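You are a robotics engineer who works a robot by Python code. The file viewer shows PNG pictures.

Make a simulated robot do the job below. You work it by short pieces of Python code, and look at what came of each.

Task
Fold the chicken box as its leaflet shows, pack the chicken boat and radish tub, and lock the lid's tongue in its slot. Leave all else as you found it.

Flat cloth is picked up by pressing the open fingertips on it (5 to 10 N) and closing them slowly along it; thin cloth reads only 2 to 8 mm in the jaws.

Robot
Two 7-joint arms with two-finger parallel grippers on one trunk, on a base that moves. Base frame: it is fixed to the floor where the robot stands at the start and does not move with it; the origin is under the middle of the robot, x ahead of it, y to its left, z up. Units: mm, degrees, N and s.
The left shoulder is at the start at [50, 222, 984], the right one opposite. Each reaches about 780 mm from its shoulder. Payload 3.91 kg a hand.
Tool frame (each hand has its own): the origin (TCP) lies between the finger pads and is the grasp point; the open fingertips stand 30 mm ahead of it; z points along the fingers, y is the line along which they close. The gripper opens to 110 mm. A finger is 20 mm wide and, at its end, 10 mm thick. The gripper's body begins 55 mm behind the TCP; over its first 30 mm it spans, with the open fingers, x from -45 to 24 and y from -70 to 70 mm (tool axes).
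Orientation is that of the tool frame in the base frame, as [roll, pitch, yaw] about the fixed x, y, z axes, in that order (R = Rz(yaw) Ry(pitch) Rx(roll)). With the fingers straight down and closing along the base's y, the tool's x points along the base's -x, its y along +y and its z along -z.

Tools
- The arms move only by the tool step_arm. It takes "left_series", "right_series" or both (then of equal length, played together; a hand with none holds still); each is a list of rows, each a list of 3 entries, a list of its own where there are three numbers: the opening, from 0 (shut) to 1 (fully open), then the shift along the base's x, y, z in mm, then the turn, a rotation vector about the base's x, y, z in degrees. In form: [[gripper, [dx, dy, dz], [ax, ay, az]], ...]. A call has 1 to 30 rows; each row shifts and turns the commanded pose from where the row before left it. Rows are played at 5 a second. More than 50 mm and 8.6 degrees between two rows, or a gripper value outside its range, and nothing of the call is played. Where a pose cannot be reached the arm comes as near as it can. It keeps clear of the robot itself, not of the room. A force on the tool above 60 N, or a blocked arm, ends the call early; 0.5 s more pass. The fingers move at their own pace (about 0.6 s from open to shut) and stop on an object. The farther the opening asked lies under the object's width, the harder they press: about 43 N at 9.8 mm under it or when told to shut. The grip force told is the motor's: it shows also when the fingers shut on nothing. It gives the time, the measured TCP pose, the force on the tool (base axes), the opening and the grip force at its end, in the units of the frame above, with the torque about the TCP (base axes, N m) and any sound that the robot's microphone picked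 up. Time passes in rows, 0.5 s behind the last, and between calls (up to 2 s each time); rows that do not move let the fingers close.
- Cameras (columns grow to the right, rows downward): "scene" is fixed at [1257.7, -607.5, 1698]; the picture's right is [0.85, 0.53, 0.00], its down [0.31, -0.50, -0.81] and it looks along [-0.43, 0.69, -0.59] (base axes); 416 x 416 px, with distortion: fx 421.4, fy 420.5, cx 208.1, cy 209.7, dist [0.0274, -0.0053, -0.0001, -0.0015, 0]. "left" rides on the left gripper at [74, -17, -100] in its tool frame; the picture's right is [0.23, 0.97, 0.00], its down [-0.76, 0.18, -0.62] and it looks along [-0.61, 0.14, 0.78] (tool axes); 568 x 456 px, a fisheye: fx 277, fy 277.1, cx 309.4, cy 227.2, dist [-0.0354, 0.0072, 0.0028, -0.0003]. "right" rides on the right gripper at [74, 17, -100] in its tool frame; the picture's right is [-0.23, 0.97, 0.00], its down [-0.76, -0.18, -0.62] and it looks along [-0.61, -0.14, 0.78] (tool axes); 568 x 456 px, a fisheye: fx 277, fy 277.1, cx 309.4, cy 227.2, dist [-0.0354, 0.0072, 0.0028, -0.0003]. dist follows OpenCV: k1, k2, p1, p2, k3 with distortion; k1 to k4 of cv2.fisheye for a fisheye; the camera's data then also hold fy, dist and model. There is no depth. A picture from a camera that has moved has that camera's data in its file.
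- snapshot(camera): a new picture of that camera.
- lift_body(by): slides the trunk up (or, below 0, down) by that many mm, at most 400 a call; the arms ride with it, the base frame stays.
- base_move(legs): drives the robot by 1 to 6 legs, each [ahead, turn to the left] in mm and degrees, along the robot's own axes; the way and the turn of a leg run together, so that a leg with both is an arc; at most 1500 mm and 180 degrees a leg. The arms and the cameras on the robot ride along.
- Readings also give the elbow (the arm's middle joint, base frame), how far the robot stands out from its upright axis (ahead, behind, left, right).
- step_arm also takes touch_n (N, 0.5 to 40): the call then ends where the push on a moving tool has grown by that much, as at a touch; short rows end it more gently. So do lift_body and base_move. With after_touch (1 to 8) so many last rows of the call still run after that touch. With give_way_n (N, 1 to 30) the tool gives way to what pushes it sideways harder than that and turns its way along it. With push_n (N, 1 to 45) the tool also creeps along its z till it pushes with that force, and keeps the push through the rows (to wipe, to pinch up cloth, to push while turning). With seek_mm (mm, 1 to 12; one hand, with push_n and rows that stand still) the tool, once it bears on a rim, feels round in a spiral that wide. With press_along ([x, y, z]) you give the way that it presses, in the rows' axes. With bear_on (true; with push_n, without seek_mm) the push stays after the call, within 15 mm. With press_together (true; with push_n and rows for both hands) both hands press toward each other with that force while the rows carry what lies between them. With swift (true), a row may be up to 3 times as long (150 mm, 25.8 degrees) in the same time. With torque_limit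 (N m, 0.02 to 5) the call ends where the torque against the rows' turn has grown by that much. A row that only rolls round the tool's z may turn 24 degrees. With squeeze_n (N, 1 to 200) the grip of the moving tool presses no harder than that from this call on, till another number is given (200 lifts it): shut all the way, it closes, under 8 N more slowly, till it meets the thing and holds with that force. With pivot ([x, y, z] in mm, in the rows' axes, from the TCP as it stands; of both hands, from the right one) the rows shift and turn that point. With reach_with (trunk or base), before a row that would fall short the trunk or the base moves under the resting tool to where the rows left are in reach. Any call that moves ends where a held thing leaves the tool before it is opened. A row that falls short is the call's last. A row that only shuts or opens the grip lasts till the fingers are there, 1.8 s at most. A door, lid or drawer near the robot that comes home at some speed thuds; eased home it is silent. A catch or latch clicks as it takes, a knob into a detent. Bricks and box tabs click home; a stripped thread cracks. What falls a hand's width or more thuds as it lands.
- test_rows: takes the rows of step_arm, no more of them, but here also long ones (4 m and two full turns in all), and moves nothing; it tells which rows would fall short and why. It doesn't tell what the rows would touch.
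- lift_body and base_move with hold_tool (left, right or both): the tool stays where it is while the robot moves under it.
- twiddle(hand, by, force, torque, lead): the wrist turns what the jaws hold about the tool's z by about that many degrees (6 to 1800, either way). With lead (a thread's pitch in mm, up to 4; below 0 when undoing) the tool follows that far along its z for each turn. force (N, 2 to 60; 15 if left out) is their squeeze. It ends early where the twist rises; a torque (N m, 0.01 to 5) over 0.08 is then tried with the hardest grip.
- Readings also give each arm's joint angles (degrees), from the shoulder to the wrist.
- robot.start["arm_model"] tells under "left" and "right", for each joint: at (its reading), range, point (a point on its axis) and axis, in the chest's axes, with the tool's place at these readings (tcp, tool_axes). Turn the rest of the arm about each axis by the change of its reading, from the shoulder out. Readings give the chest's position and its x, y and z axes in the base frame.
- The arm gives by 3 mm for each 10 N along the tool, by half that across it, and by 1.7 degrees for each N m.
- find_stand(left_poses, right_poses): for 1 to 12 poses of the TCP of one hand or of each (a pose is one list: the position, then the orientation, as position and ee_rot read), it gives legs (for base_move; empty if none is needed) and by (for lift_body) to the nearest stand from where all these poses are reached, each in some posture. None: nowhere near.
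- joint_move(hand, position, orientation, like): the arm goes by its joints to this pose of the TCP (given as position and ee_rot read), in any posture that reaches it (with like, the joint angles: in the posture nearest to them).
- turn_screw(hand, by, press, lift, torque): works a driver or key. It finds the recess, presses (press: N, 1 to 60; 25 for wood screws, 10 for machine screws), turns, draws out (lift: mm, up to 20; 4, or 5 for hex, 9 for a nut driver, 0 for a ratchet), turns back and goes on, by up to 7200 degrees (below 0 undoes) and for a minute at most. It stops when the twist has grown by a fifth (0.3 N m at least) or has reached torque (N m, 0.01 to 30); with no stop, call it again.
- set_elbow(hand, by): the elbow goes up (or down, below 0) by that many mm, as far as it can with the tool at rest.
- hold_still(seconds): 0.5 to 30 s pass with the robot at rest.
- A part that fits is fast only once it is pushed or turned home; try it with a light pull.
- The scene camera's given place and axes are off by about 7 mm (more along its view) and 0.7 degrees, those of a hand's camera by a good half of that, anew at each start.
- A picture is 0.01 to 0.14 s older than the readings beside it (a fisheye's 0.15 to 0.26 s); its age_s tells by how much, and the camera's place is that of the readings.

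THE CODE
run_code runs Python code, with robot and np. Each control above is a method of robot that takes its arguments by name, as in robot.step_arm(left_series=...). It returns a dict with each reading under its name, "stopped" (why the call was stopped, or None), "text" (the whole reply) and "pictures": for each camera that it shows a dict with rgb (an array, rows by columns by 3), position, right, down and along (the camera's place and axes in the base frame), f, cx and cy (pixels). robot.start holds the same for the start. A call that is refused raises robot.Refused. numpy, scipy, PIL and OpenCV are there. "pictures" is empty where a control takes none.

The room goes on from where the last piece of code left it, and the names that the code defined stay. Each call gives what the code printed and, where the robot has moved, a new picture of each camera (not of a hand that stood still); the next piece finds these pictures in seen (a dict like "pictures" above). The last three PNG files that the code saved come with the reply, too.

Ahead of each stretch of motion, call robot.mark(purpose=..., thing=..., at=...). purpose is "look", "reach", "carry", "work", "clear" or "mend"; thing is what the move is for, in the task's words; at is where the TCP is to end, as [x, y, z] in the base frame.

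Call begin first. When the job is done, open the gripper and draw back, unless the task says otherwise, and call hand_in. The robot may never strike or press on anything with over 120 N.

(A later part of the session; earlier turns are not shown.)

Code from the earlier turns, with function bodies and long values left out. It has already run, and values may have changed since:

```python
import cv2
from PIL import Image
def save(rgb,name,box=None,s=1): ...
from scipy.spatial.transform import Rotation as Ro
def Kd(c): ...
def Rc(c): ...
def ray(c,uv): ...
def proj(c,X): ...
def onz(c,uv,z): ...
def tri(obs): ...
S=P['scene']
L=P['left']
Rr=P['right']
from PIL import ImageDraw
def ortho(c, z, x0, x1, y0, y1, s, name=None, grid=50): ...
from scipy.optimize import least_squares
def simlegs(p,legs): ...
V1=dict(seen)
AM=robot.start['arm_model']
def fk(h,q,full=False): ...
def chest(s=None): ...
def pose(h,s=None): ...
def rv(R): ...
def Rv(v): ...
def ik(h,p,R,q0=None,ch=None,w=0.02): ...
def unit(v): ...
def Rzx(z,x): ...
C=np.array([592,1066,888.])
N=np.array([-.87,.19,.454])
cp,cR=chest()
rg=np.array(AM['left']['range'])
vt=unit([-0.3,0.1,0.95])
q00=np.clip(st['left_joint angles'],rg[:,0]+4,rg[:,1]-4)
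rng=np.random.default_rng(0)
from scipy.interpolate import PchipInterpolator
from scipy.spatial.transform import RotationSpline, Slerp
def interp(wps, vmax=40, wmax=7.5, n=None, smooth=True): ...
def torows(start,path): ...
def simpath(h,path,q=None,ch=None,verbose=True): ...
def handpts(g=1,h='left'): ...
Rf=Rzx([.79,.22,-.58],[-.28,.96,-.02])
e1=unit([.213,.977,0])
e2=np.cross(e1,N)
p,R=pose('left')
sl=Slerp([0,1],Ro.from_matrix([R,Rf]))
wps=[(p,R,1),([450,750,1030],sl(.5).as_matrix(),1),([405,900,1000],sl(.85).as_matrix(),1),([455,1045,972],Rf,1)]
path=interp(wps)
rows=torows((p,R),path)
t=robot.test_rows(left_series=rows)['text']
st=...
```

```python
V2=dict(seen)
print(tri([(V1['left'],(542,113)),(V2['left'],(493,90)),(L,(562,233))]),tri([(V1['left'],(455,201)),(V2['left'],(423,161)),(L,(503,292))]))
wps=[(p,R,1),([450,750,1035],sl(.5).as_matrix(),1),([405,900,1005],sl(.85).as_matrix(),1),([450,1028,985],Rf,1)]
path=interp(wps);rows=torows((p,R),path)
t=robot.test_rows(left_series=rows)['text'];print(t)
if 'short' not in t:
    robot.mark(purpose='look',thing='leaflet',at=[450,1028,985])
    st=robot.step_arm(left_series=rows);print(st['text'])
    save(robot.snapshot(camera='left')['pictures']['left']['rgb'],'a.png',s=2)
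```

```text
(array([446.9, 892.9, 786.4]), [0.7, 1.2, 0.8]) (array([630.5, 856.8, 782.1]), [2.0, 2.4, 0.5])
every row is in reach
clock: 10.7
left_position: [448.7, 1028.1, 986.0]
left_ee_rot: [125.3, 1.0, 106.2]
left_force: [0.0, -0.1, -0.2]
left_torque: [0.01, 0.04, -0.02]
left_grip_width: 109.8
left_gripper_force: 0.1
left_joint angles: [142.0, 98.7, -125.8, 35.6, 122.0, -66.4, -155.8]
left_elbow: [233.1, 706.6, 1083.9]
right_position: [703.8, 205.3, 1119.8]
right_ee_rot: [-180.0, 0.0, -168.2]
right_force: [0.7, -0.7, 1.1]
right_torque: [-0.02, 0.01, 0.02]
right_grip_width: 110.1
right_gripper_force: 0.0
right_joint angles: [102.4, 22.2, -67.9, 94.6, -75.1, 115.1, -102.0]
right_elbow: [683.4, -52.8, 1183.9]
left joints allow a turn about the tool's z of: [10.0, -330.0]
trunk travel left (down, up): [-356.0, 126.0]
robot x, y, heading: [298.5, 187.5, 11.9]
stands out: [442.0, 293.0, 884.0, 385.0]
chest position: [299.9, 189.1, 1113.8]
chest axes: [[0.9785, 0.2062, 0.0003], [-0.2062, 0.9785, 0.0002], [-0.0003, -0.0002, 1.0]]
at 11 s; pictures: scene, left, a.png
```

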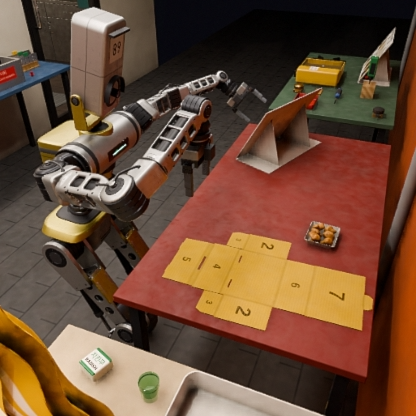

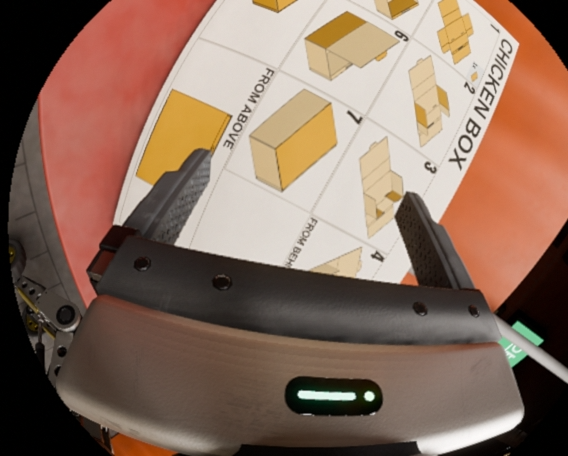

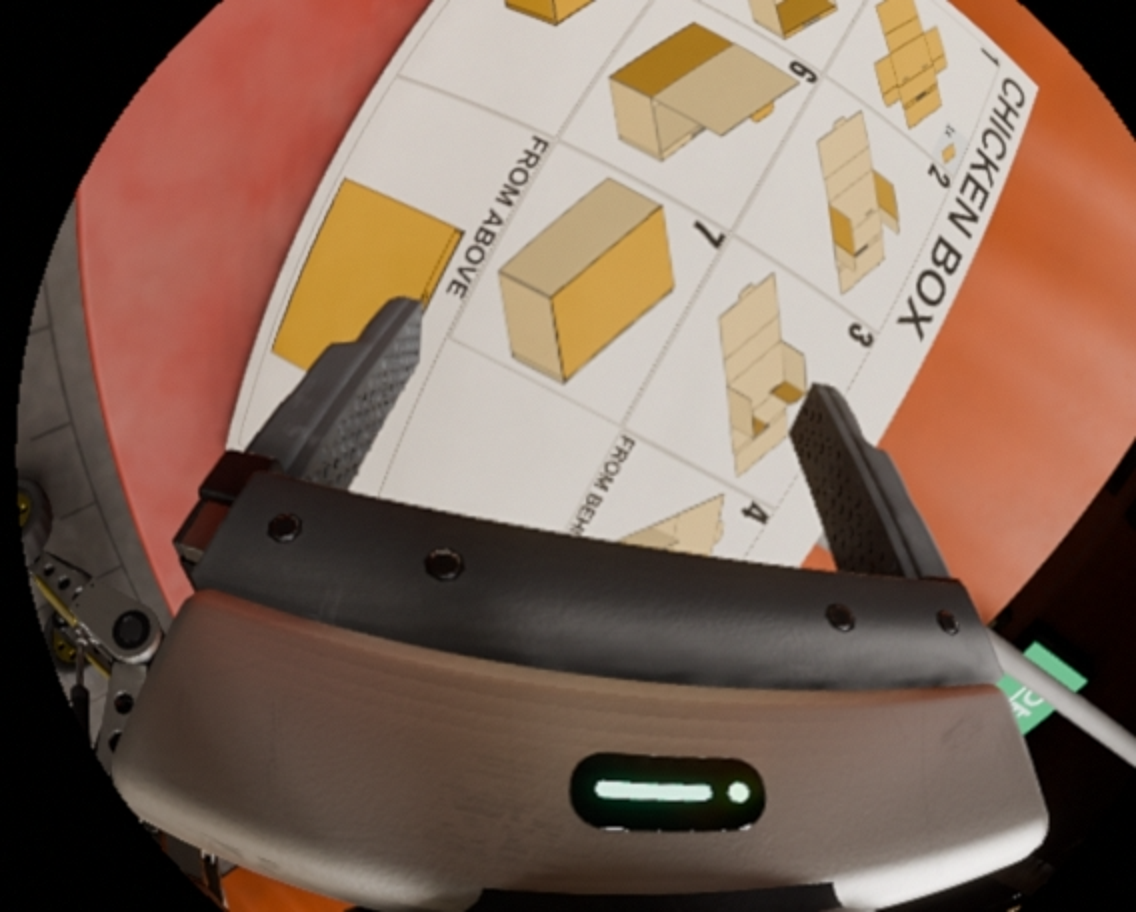

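```python
V3=dict(seen)
def snap(cam,n=4):
    cs=[robot.snapshot(camera=cam)['pictures'][cam] for i in range(n)]
    c=dict(cs[-1]);c['rgb']=np.mean([np.asarray(a['rgb'],float) for a in cs],0).round().astype(np.uint8);return c
def plane(c,O,ea,eb,a0,a1,b0,b1,s,name=None):
    aa=np.arange(a0,a1,1/s);bb=np.arange(b1,b0,-1/s);B,A=np.meshgrid(bb,aa,indexing='ij')
    X=O+A.reshape(-1,1)*ea+B.reshape(-1,1)*eb;uv=proj(c,X).astype(np.float32)
    im=cv2.remap(np.asarray(c['rgb']).astype(np.uint8),uv[:,0].reshape(A.shape),uv[:,1].reshape(A.shape),cv2.INTER_CUBIC)
    I=Image.fromarray(im)
    if name:I.save(name)
    return I
c3=snap('left')
C=np.array([565,1070,905.])
plane(c3,C,-e1,unit(np.cross(e1,N))*np.sign(np.cross(e1,N)[2]),-240,240,-180,180,3,'a.png')
```

```text
at 11 s; pictures: a.png
```

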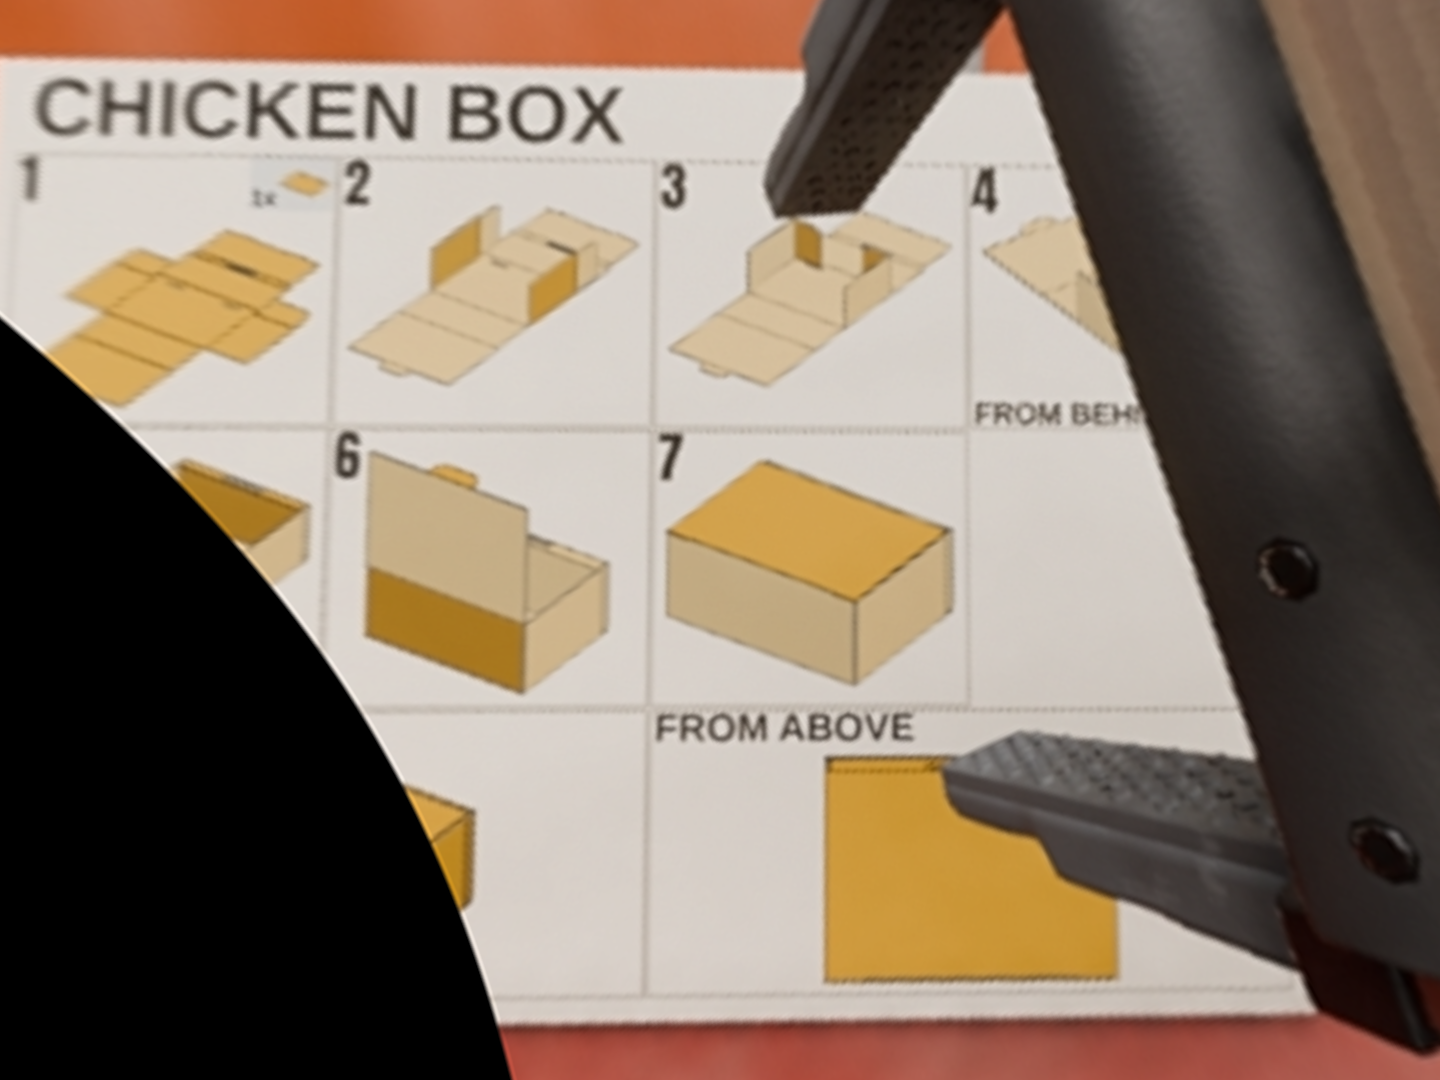

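```python
CAM={'left':dict(p=[74,-17,-100],r=[.2264,.974,0],d=[-.7619,.1771,-.623],a=[-.6068,.1412,.7822]),'right':dict(p=[74,17,-100],r=[-.2264,.974,0],d=[-.7619,-.1771,-.623],a=[-.6068,-.1412,.7822])}
def vcam(h,p,R):
    c=dict(L);m=CAM[h];c['position']=np.array(p)+R@m['p'];c['right']=R@m['r'];c['down']=R@m['d'];c['along']=R@m['a'];return c
eb=unit(np.cross(e1,N));eb*=np.sign(eb[2])
cor=np.array([C-e1*a+eb*b for a,b in[(-245,160),(200,160),(200,-160),(-245,-160)]])
pm=np.array([405,900,1015.]);Rm=Rzx([.55,.65,-.52],[-.75,.65,0])
print(proj(vcam('left',pm,Rm),cor))
p,R=pose('left');path=interp([(p,R,1),(pm,Rm,1)],30,6);rows=torows((p,R),path)
simpath('left',path)
t=robot.test_rows(left_series=rows)['text'];print(t)
```

```text
[[452.8 109.6]
 [342.  321.5]
 [121.9 137.1]
 [328.7   5.1]]
0 [ 441.4 1006.7  990.8] [ 133.5  109.8 -109.    57.2  105.8  -61.3 -139.1] 0.0 0.0
1 [434.1 985.4 995.7] [ 129.   117.  -103.7   72.1   96.9  -57.  -125.6] 0.0 0.0
2 [ 426.9  964.  1000.5] [ 125.8  122.7 -100.9   84.2   88.2  -53.9 -112.5] 0.0 0.0
3 [ 419.6  942.7 1005.3] [124.  127.5 -99.2  94.6  78.9 -52.8 -99.5] 0.0 0.0
4 [ 412.3  921.4 1010.2] [123.6 131.6 -98.3 103.9  69.2 -53.9 -87.1] 0.0 0.0
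5 [ 405.  900. 1015.] [124.1 135.1 -97.8 112.3  60.  -57.  -76. ] 0.0 0.0
every row is in reach
at 11 s; pictures: scene
```

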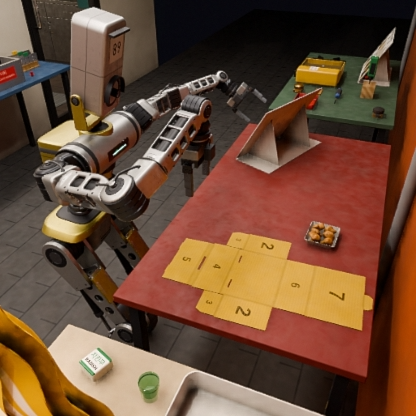

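```python
pm=np.array([395,885,1015.]);Rm=Rzx([.64,.55,-.53],[-.65,.75,0])
print(proj(vcam('left',pm,Rm),cor))
path=interp([(p,R,1),(pm,Rm,1)],30,6);rows=torows((p,R),path)
robot.mark(purpose='look',thing='leaflet',at=pm.tolist())
st=robot.step_arm(left_series=rows);print(st['left_position'],st['stopped'])
c4=snap('left')
plane(c4,C,-e1,eb,-280,240,-180,180,2.6,'a.png')
```

```text
[[468.8  76.9]
 [363.7 287.4]
 [141.1 122.3]
 [337.4 -24.4]]
[394.9, 883.9, 1015.9] None
at 12 s; pictures: scene, left, a.png
```

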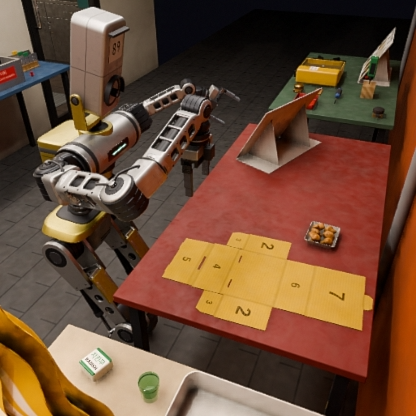

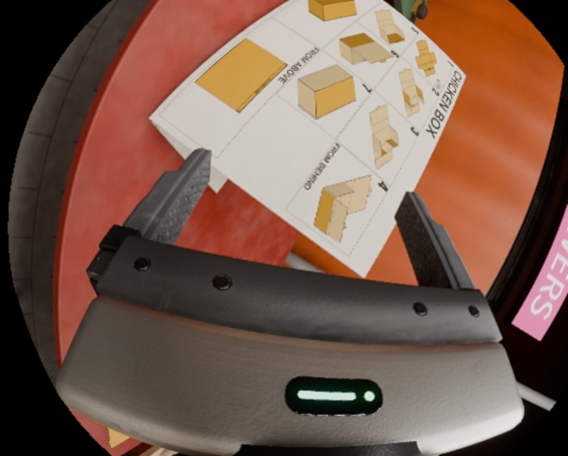

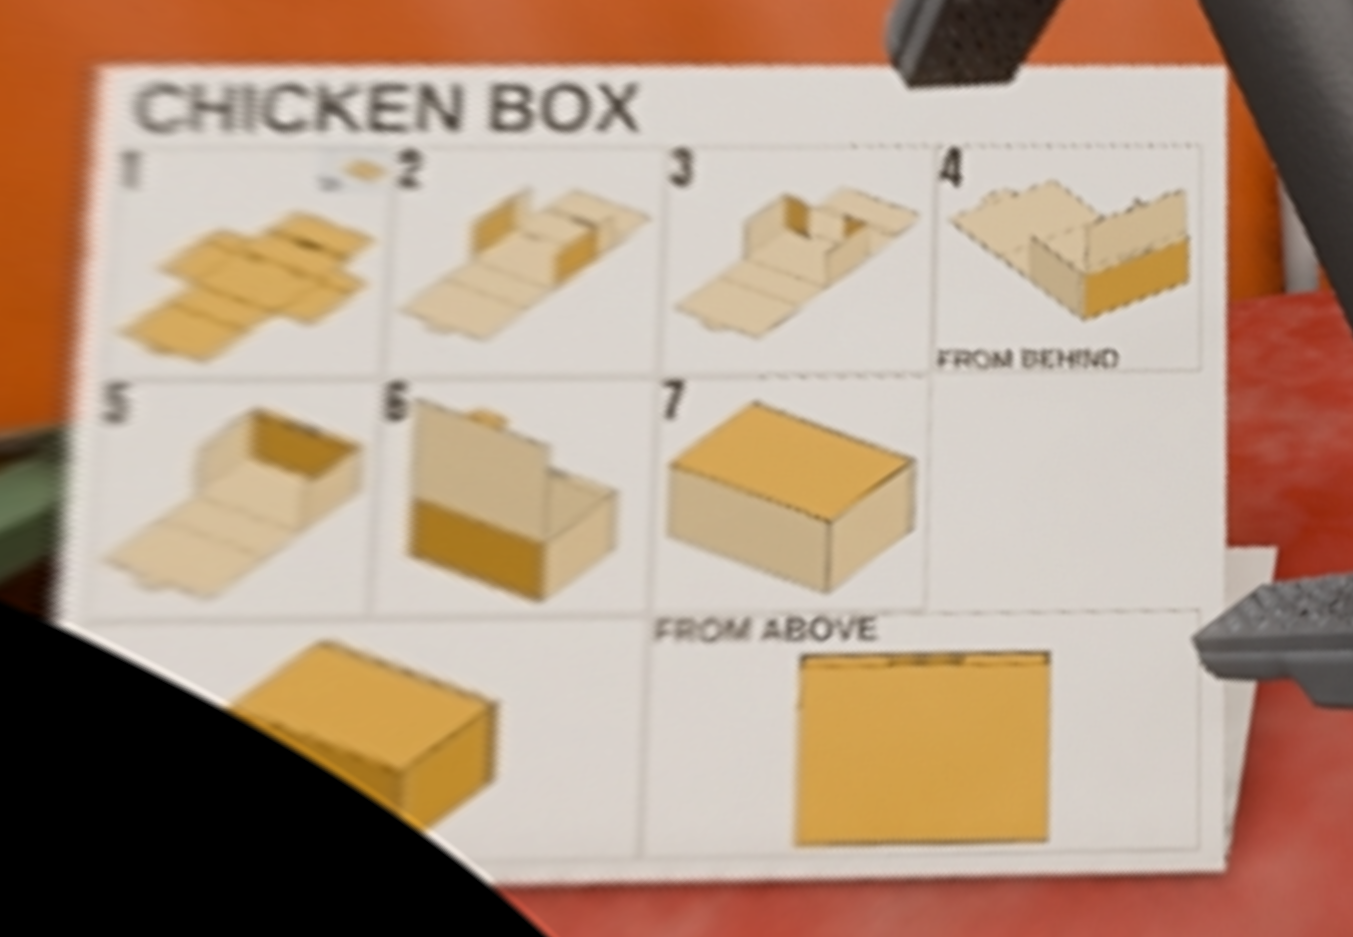

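```python
R2=snap('right',6);S2=snap('scene',8)
ortho(V1['right'],780,580,1020,0,480,2.4,'a.png',50)
ortho(R2,780,580,1100,0,480,2.4,'b.png',50)
ortho(V2['left'],780,580,1100,0,650,2,'c.png',50)
```

```text
at 12 s; pictures: a.png, b.png, c.png
```

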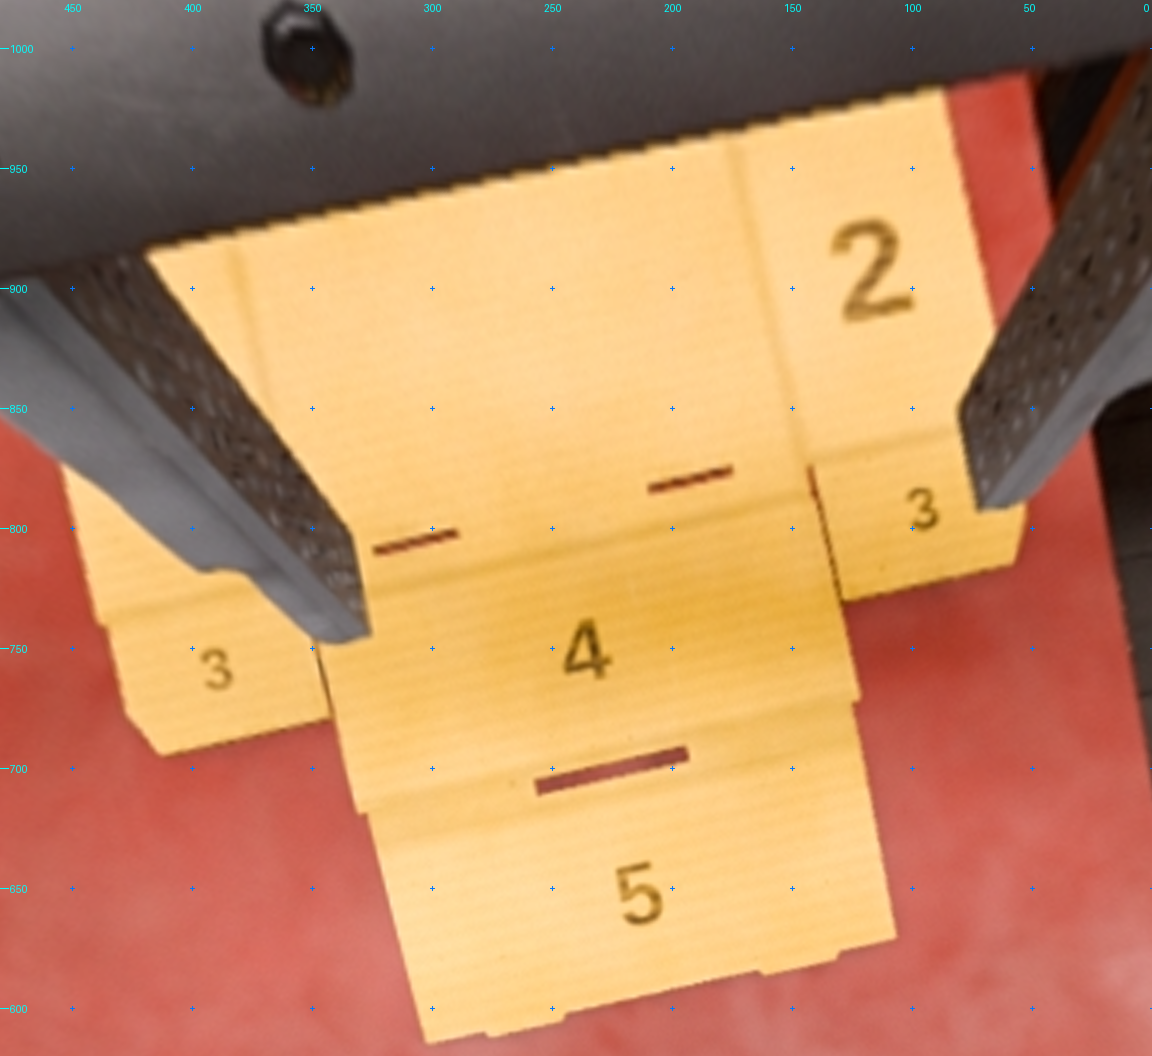

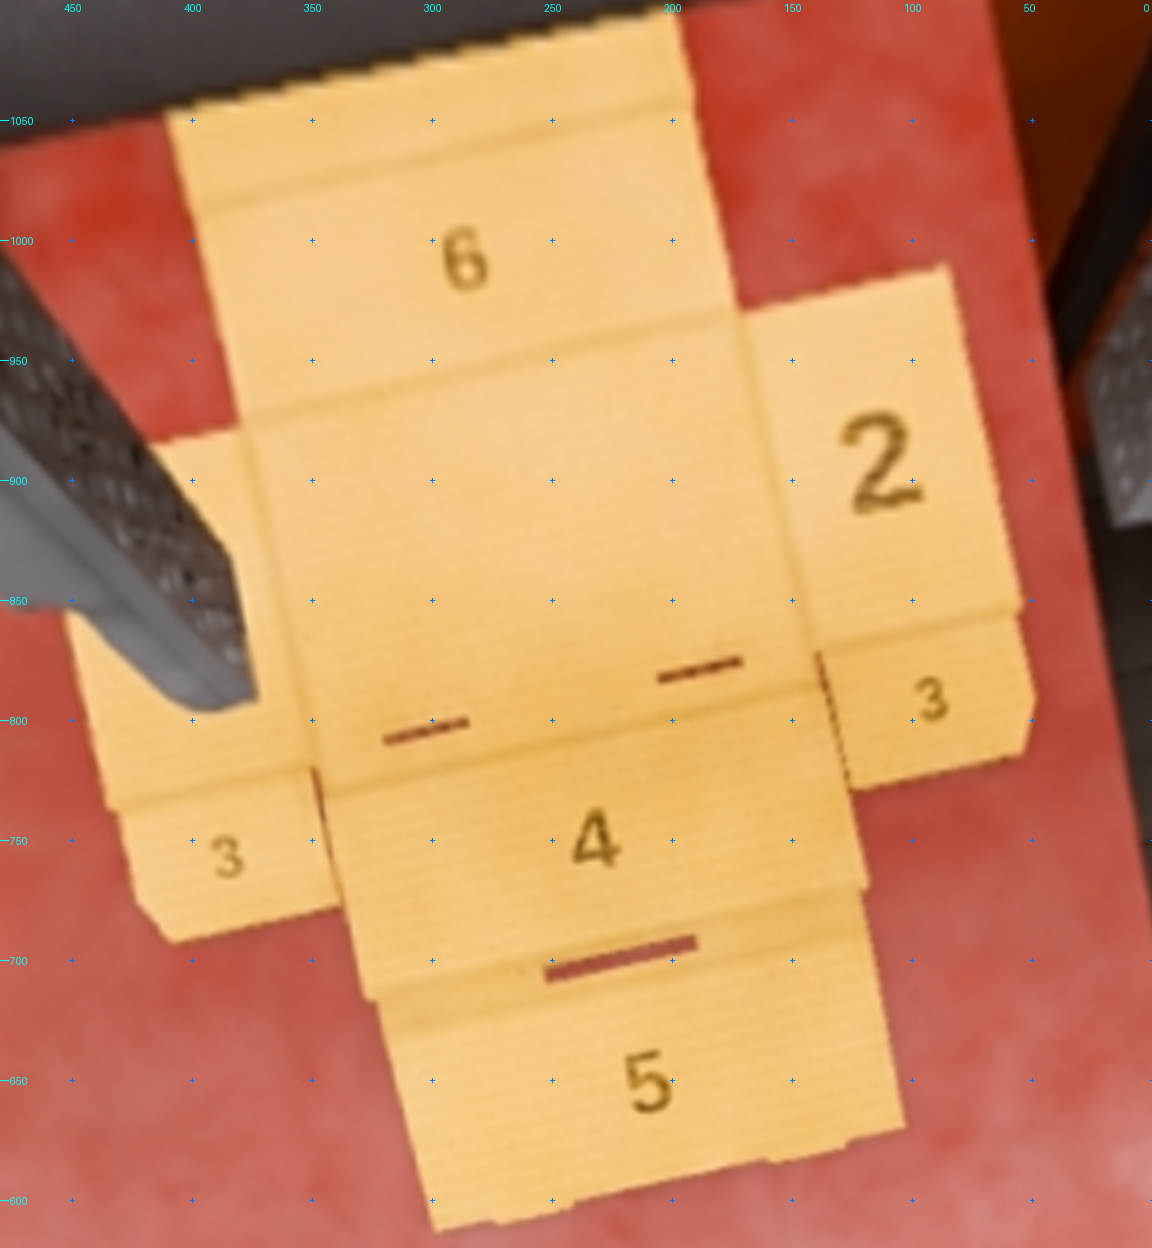

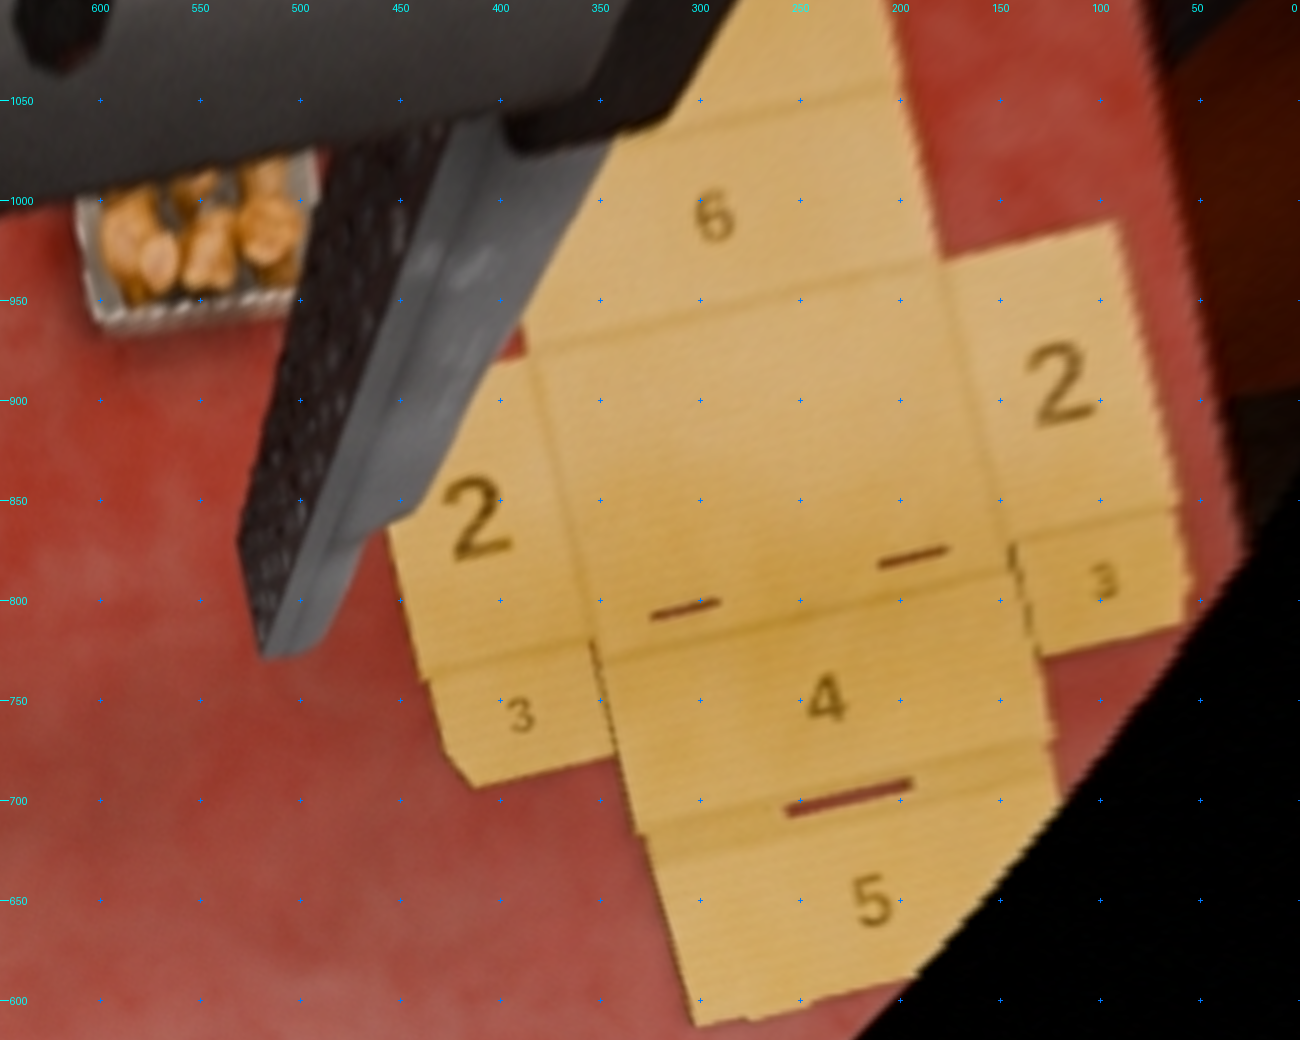

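```python
def Rz(a): return Rv([0,0,a])
class BF:
    # box frame: a along the blank away from the robot, b to the left, c up; origin at the middle of the front crease
    def __init__(s,O,psi): s.O=np.array(O,float);s.psi=psi;s.R=Rz(psi)
    def w(s,p): return np.array(p,float)@s.R.T+s.O
    def l(s,p): return (np.array(p,float)-s.O)@s.R
B=BF([791.5,243.5,780],12.7)
def borth(c,B,h,a0,a1,b0,b1,s,name,grid=20,polys=()):
    aa=a1-np.arange(int((a1-a0)*s))/s;bb=b1-np.arange(int((b1-b0)*s))/s;A,Bb=np.meshgrid(aa,bb,indexing='ij')
    uv=proj(c,B.w(np.c_[A.ravel(),Bb.ravel(),np.full(A.size,h)])).astype(np.float32)
    I=Image.fromarray(cv2.remap(np.asarray(c['rgb']).astype(np.uint8),uv[:,0].reshape(A.shape),uv[:,1].reshape(A.shape),cv2.INTER_CUBIC));d=ImageDraw.Draw(I)
    for a in range(int(np.ceil(a0/grid)*grid),int(a1),grid):
        r=(a1-a)*s;d.text((2,r-5),str(a),fill=(0,255,255))
        for b in range(int(np.ceil(b0/grid)*grid),int(b1),grid):
            q=(b1-b)*s;d.line([(q-2,r),(q+2,r)],fill=(0,120,255));d.line([(q,r-2),(q,r+2)],fill=(0,120,255))
    for b in range(int(np.ceil(b0/grid)*grid),int(b1),grid): d.text(((b1-b)*s-8,2),str(b),fill=(0,255,255))
    for po in polys: d.line([((b1-p[1])*s,(a1-p[0])*s) for p in list(po)+[po[0]]],fill=(0,255,0))
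    I.save(name);return I
borth(V1['right'],B,0,-200,60,-200,200,3.5,'a.png')
borth(R2,B,0,-60,280,-200,200,3.3,'b.png')
borth(S2,B,0,100,450,-220,200,3,'c.png')
```

```text
at 12 s; pictures: a.png, b.png, c.png
```

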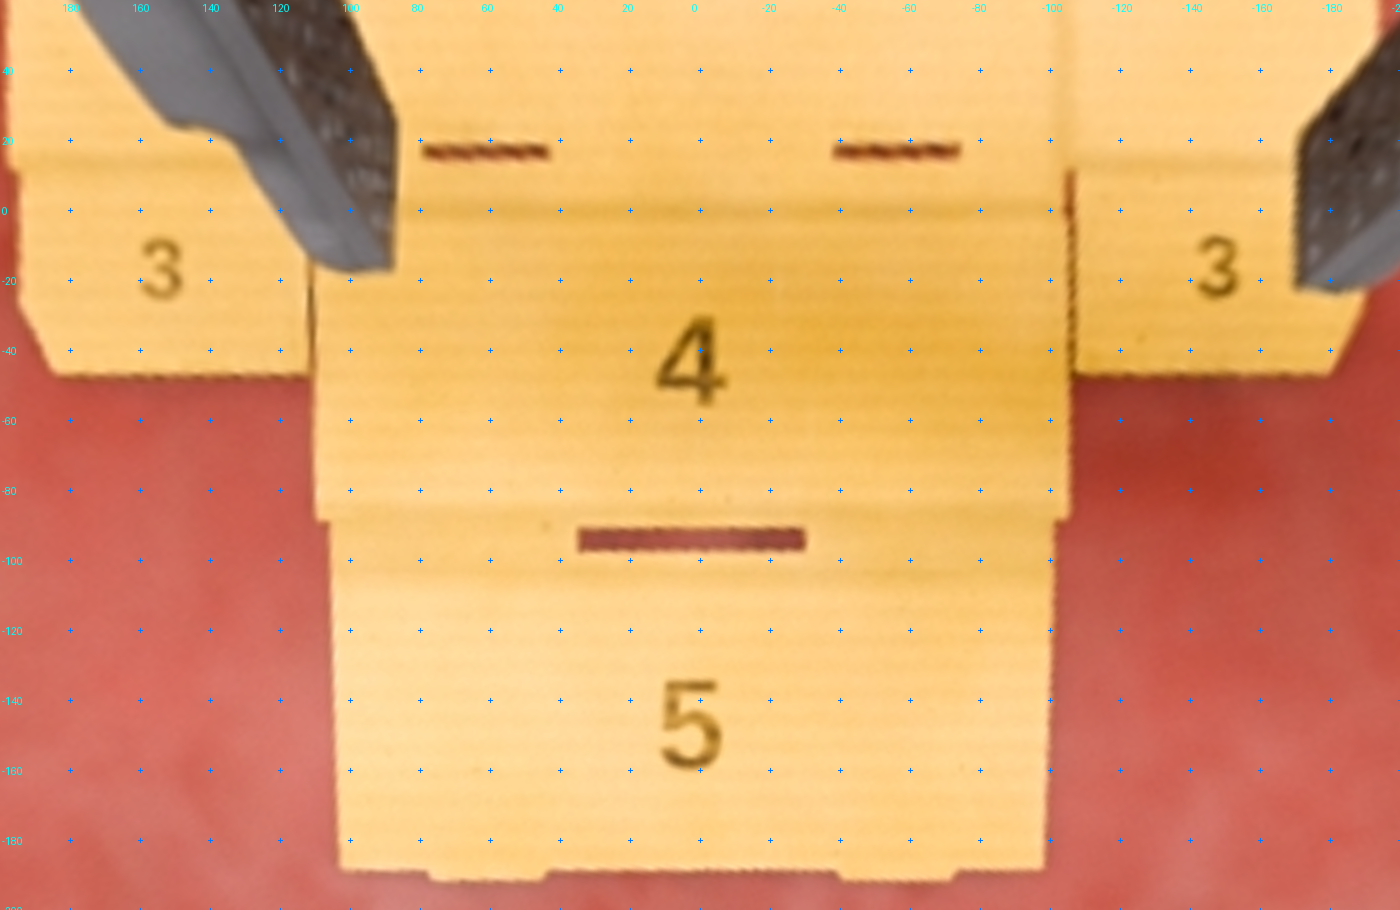

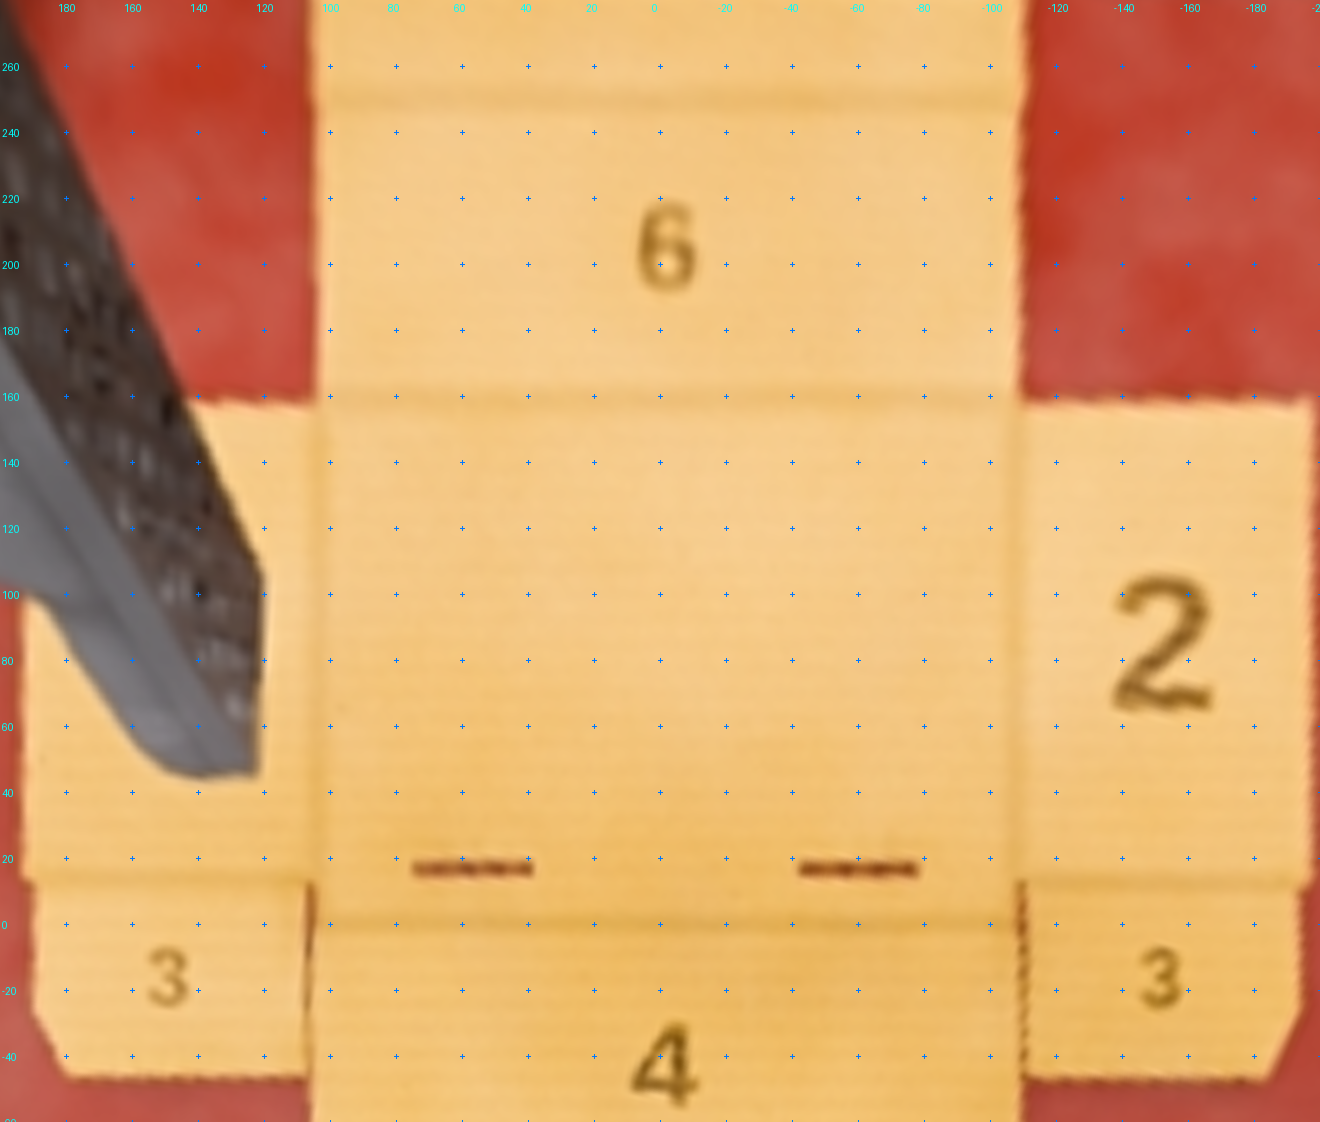

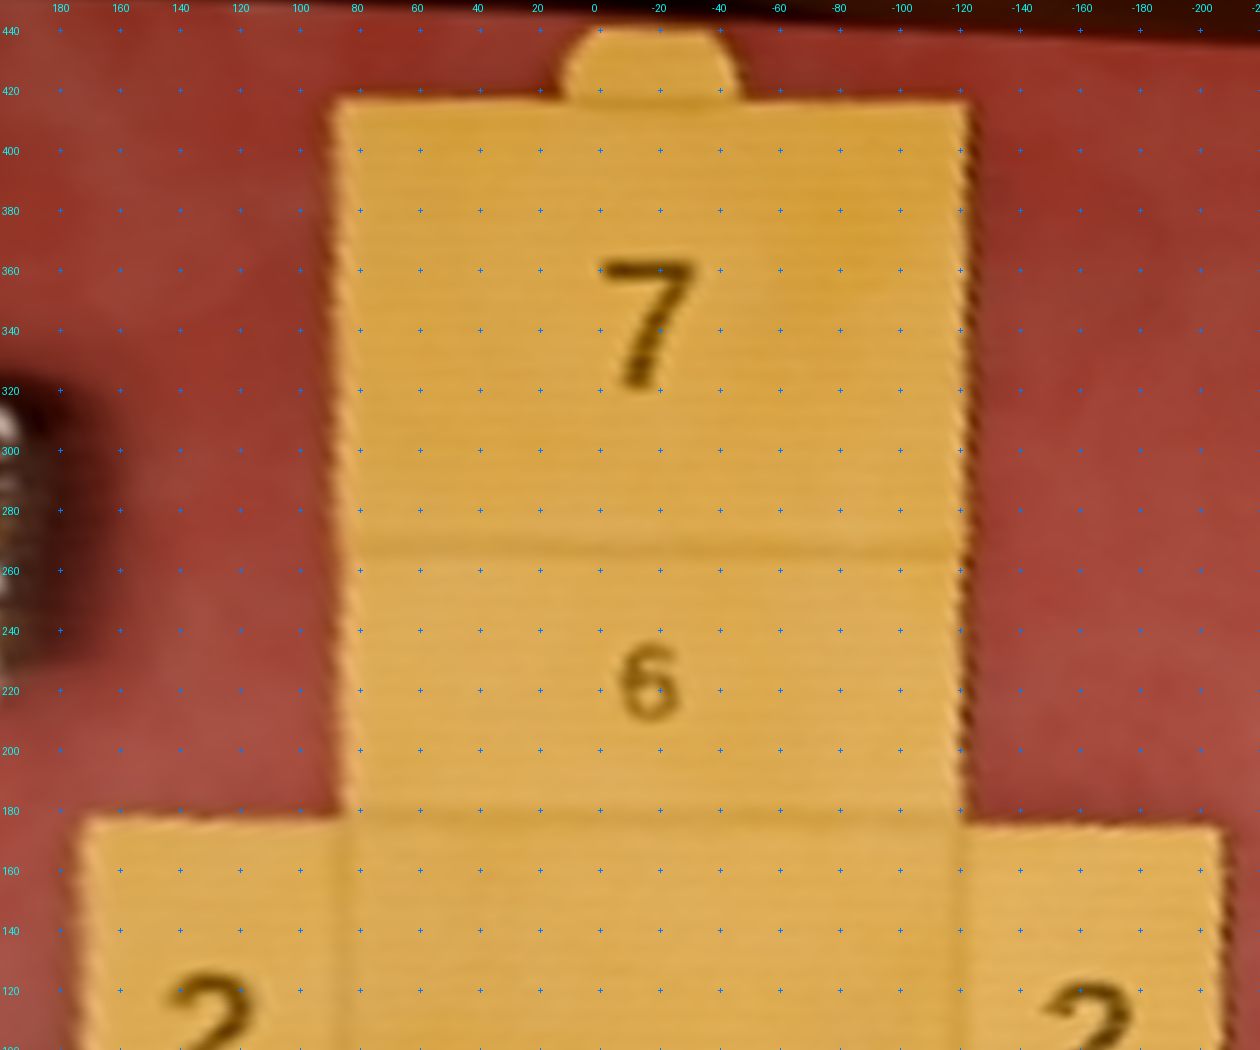

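```python
from scipy.ndimage import map_coordinates, gaussian_filter
half=[(-188.5,0),(-188.5,41),(-191.5,43),(-191.5,74),(-188.5,76),(-188.5,101),(-88,103.5),(-88,108),(-47,108),(-47,182),(-27,192),(12,192),(12,195.5),(158,195.5),(158,106.5),(249,106.5),(250,108),(404,108),(404,30),(415,29),(429,17),(429,0)]
outline=half+[(a,-b) for a,b in half[::-1][1:-1]]
MT={'left':np.zeros(6),'right':np.zeros(6),'scene':np.zeros(6)}
def cc(c,h,m=None):
    m=MT[h] if m is None else m
    R=Rc(c);o=dict(c);o['position']=c['position']+R@m[:3];R=R@Rv(m[3:]);o['right'],o['down'],o['along']=R.T;return o
def yel(c):
    im=np.asarray(c['rgb'],float);return im
def edgeobs(c,X0,X1,Nrm,rng=4,step=8):
    # X0,X1 world ends, Nrm outward; gives (t, pixel) where yellow turns to red
    im=np.asarray(c['rgb'],float);H,W=im.shape[:2];Ln=np.linalg.norm(X1-X0);out=[]
    if Ln<14: return out
    for t in np.linspace(6/Ln,1-6/Ln,max(2,int(Ln/step))):
        X=X0+t*(X1-X0);u=proj(c,X);tg=unit(proj(c,X+unit(X1-X0))-u);n=np.array([-tg[1],tg[0]])
        if n@(proj(c,X+Nrm)-u)<0:n=-n
        if not(8<u[0]<W-8 and 8<u[1]<H-8):continue
        s=np.arange(-rng,rng+.01,.25);q=u+s[:,None]*n
        v=np.array([map_coordinates(im[:,:,k],[q[:,1],q[:,0]],order=1) for k in range(3)]).T
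        a,b=v[:3].mean(0),v[-3:].mean(0)
        if not(a[0]>150 and .62<a[1]/a[0]<.93 and a[2]/a[0]<.7 and b[0]>90 and b[1]/b[0]<.55):continue
        g=v[:,1];mid=(a[1]+b[1])/2;i=np.argmax(g<mid)
        if i<3 or i>len(s)-4:continue
        out.append((t,u+n*(s[i-1]+.25*(g[i-1]-mid)/(g[i-1]-g[i])),n))
    return out
views=[('right',V1['right']),('right',R2),('left',V1['left']),('left',V2['left']),('right',Rr),('left',L),('scene',S2)]
MT['scene'][:3]=Rc(S2).T@[-15,0,10]
def fit(views,B,sc,rng,extra=None,zprior=(780,20)):
    obs=[]
    for vi,(h,c) in enumerate(views):
        c2=cc(c,h)
        for p,q in zip(outline,outline[1:]+outline[:1]):
            p=np.array([*p,0.]);q=np.array([*q,0.]);d=unit(q-p);n=B.R@np.array([-d[1],d[0],0])
            for t,u,nn in edgeobs(c2,B.w(p*sc),B.w(q*sc),n,rng): obs.append((vi,p+t*(q-p),u,nn))
    G=[(np.array([o[1] for o in obs if o[0]==vi]),np.array([o[2] for o in obs if o[0]==vi]),np.array([o[3] for o in obs if o[0]==vi])) for vi in range(len(views))]
    def f(x,sep=False):
        b=BF(x[:3],x[3]);M={'left':x[4:10],'right':x[10:16],'scene':x[16:22]};r=[]
        for (h,c),(X,U,Nn) in zip(views,G):
            r.append(((proj(cc(c,h,M[h]),b.w(X*x[22]))-U)*Nn).sum(1)/1.5 if len(X) else np.zeros(0))
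        if sep:return r
        r+=[x[4:10]/[2.5,2.5,3,.3,.3,.3],x[10:16]/[2.5,2.5,3,.3,.3,.3],x[16:22]/[6,6,15,.5,.5,.5],[(x[2]-zprior[0])/zprior[1]]]
        if extra:r.append(extra(M))
        return np.concatenate(r)
    r=least_squares(f,np.r_[B.O,B.psi,MT['left'],MT['right'],MT['scene'],sc],loss='soft_l1')
    x=r.x;MT['left'],MT['right'],MT['scene']=x[4:10],x[10:16],x[16:22]
    print([(len(a),round(float(np.std(a))*1.5,2)) for a in f(x,True) if len(a)])
    return BF(x[:3],x[3]),x[22]
sc=1
for rng in(9,6,4,4): B,sc=fit(views,B,sc,rng)
np.set_printoptions(precision=2,suppress=True)
print(B.O,B.psi,sc,MT)
Sc=cc(S2,'scene');cp,cR=chest()
save(S2['rgb'],'a.png',(20,180,180,350),6)
print('table corners',B.l(onz(Sc,np.array([(341,888),(1099,1130),(747,370)])/3-1/3,778)),'robot',B.l(cp))
```

```text
[(87, 1.08), (149, 0.51), (80, 0.39), (94, 0.35), (57, 0.42), (13, 0.2), (219, 0.5)]
[(90, 0.78), (149, 0.53), (82, 0.41), (121, 0.29), (68, 0.39), (15, 0.26), (224, 0.19)]
[(90, 0.81), (149, 0.53), (87, 0.4), (127, 0.3), (72, 0.37), (15, 0.23), (226, 0.18)]
[(90, 0.81), (149, 0.53), (87, 0.4), (127, 0.3), (72, 0.37), (15, 0.23), (226, 0.18)]
[791.44 248.05 776.61] 13.168413206302485 0.999839774203055 {'left': array([ 2.12,  0.01, -3.4 ,  0.  ,  0.34,  0.04]), 'right': array([-3.56,  0.38,  4.03,  0.39,  1.06, -0.07]), 'scene': array([-1.7 , -0.41, -2.59,  0.64, -0.51, -0.44])}
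table corners [[-287.32 -221.2     1.39]
 [ 420.1  -248.37    1.39]
 [-230.44 1101.68    1.39]] robot [-490.4    54.6   338.69]
at 12 s; pictures: a.png
```

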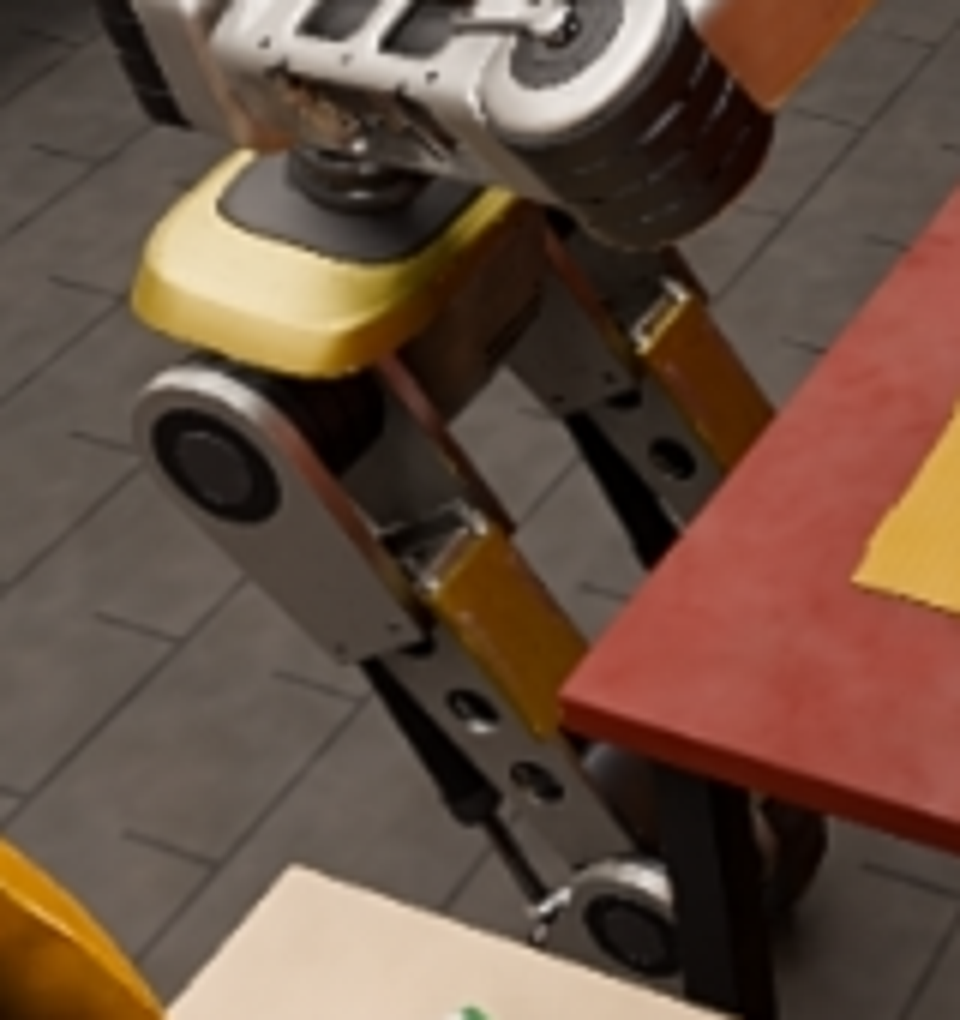

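```python
def ony(c,uv,y):
    cp,cR=chest();o=cR.T@(c['position']-cp);v=cR.T@ray(c,uv);X=o+v*(y-o[1])/v[1];return X+[0,0,cp[2]]
for y in(-220,-180,-140,-100):print(y,ony(Sc,(55.8,256.7),y),ony(Sc,(78,241.7),y),ony(Sc,(20+625/6,180+930/6),y))
print('waist',ony(Sc,(20+355/6,180+175/6),0))
for y in (100,125,150):print(ony(Sc,(20+470/6,180+560/6),-y),ony(Sc,(20+668/6,180+325/6),y))
save(R2['rgb'],'a.png',(130,170,250,300),8);save(R2['rgb'],'b.png',(385,130,505,260),8)
for h in('right','left'):
    c=vcam(h,np.zeros(3),np.eye(3))
    print(h,proj(c,[[x,y,30] for y in(-55,55) for x in(10,-10)]).tolist(), proj(c,[[10,-65,30],[10,65,30]]).tolist())
I=Image.new('RGB',(1440,780));I.paste(Image.fromarray(c4['rgb']).crop((110,130,230,260)).resize((720,780),Image.BICUBIC),(0,0));I.paste(Image.fromarray(c4['rgb']).crop((375,170,495,300)).resize((720,780),Image.BICUBIC),(720,0));I.save('c.png')
```

```text
-220 [ -20.93 -220.    814.92] [  78.75 -220.    904.88] [ 183.68 -220.    526.47]
-180 [ -62.62 -180.    768.3 ] [  42.31 -180.    862.99] [ 152.76 -180.    464.65]
-140 [-104.32 -140.    721.67] [   5.87 -140.    821.11] [ 121.85 -140.    402.83]
-100 [-146.01 -100.    675.05] [ -30.58 -100.    779.22] [  90.94 -100.    341.01]
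waist [-83.39   0.   835.12]
[  27.   -100.    650.98] [ 50.98 100.   684.72]
[  48.14 -125.    680.8 ] [ 34.31 125.   661.2 ]
[  69.28 -150.    710.63] [ 17.65 150.   637.69]
right [[212.37401667076836, 193.22208692601905], [225.43736474258213, 220.23345503933146], [407.2051136464349, 153.18896457463703], [408.79981059069956, 185.10377635193106]] [[198.05328951389313, 197.03347913296156], [424.38731049564416, 150.69919166836831]]
left [[211.59488635356507, 153.18896457463703], [210.0001894093004, 185.10377635193106], [406.4259833292316, 193.22208692601905], [393.3626352574178, 220.23345503933146]] [[194.4126895043558, 150.69919166836831], [420.74671048610685, 197.03347913296156]]
at 12 s; pictures: a.png, b.png, c.png
```

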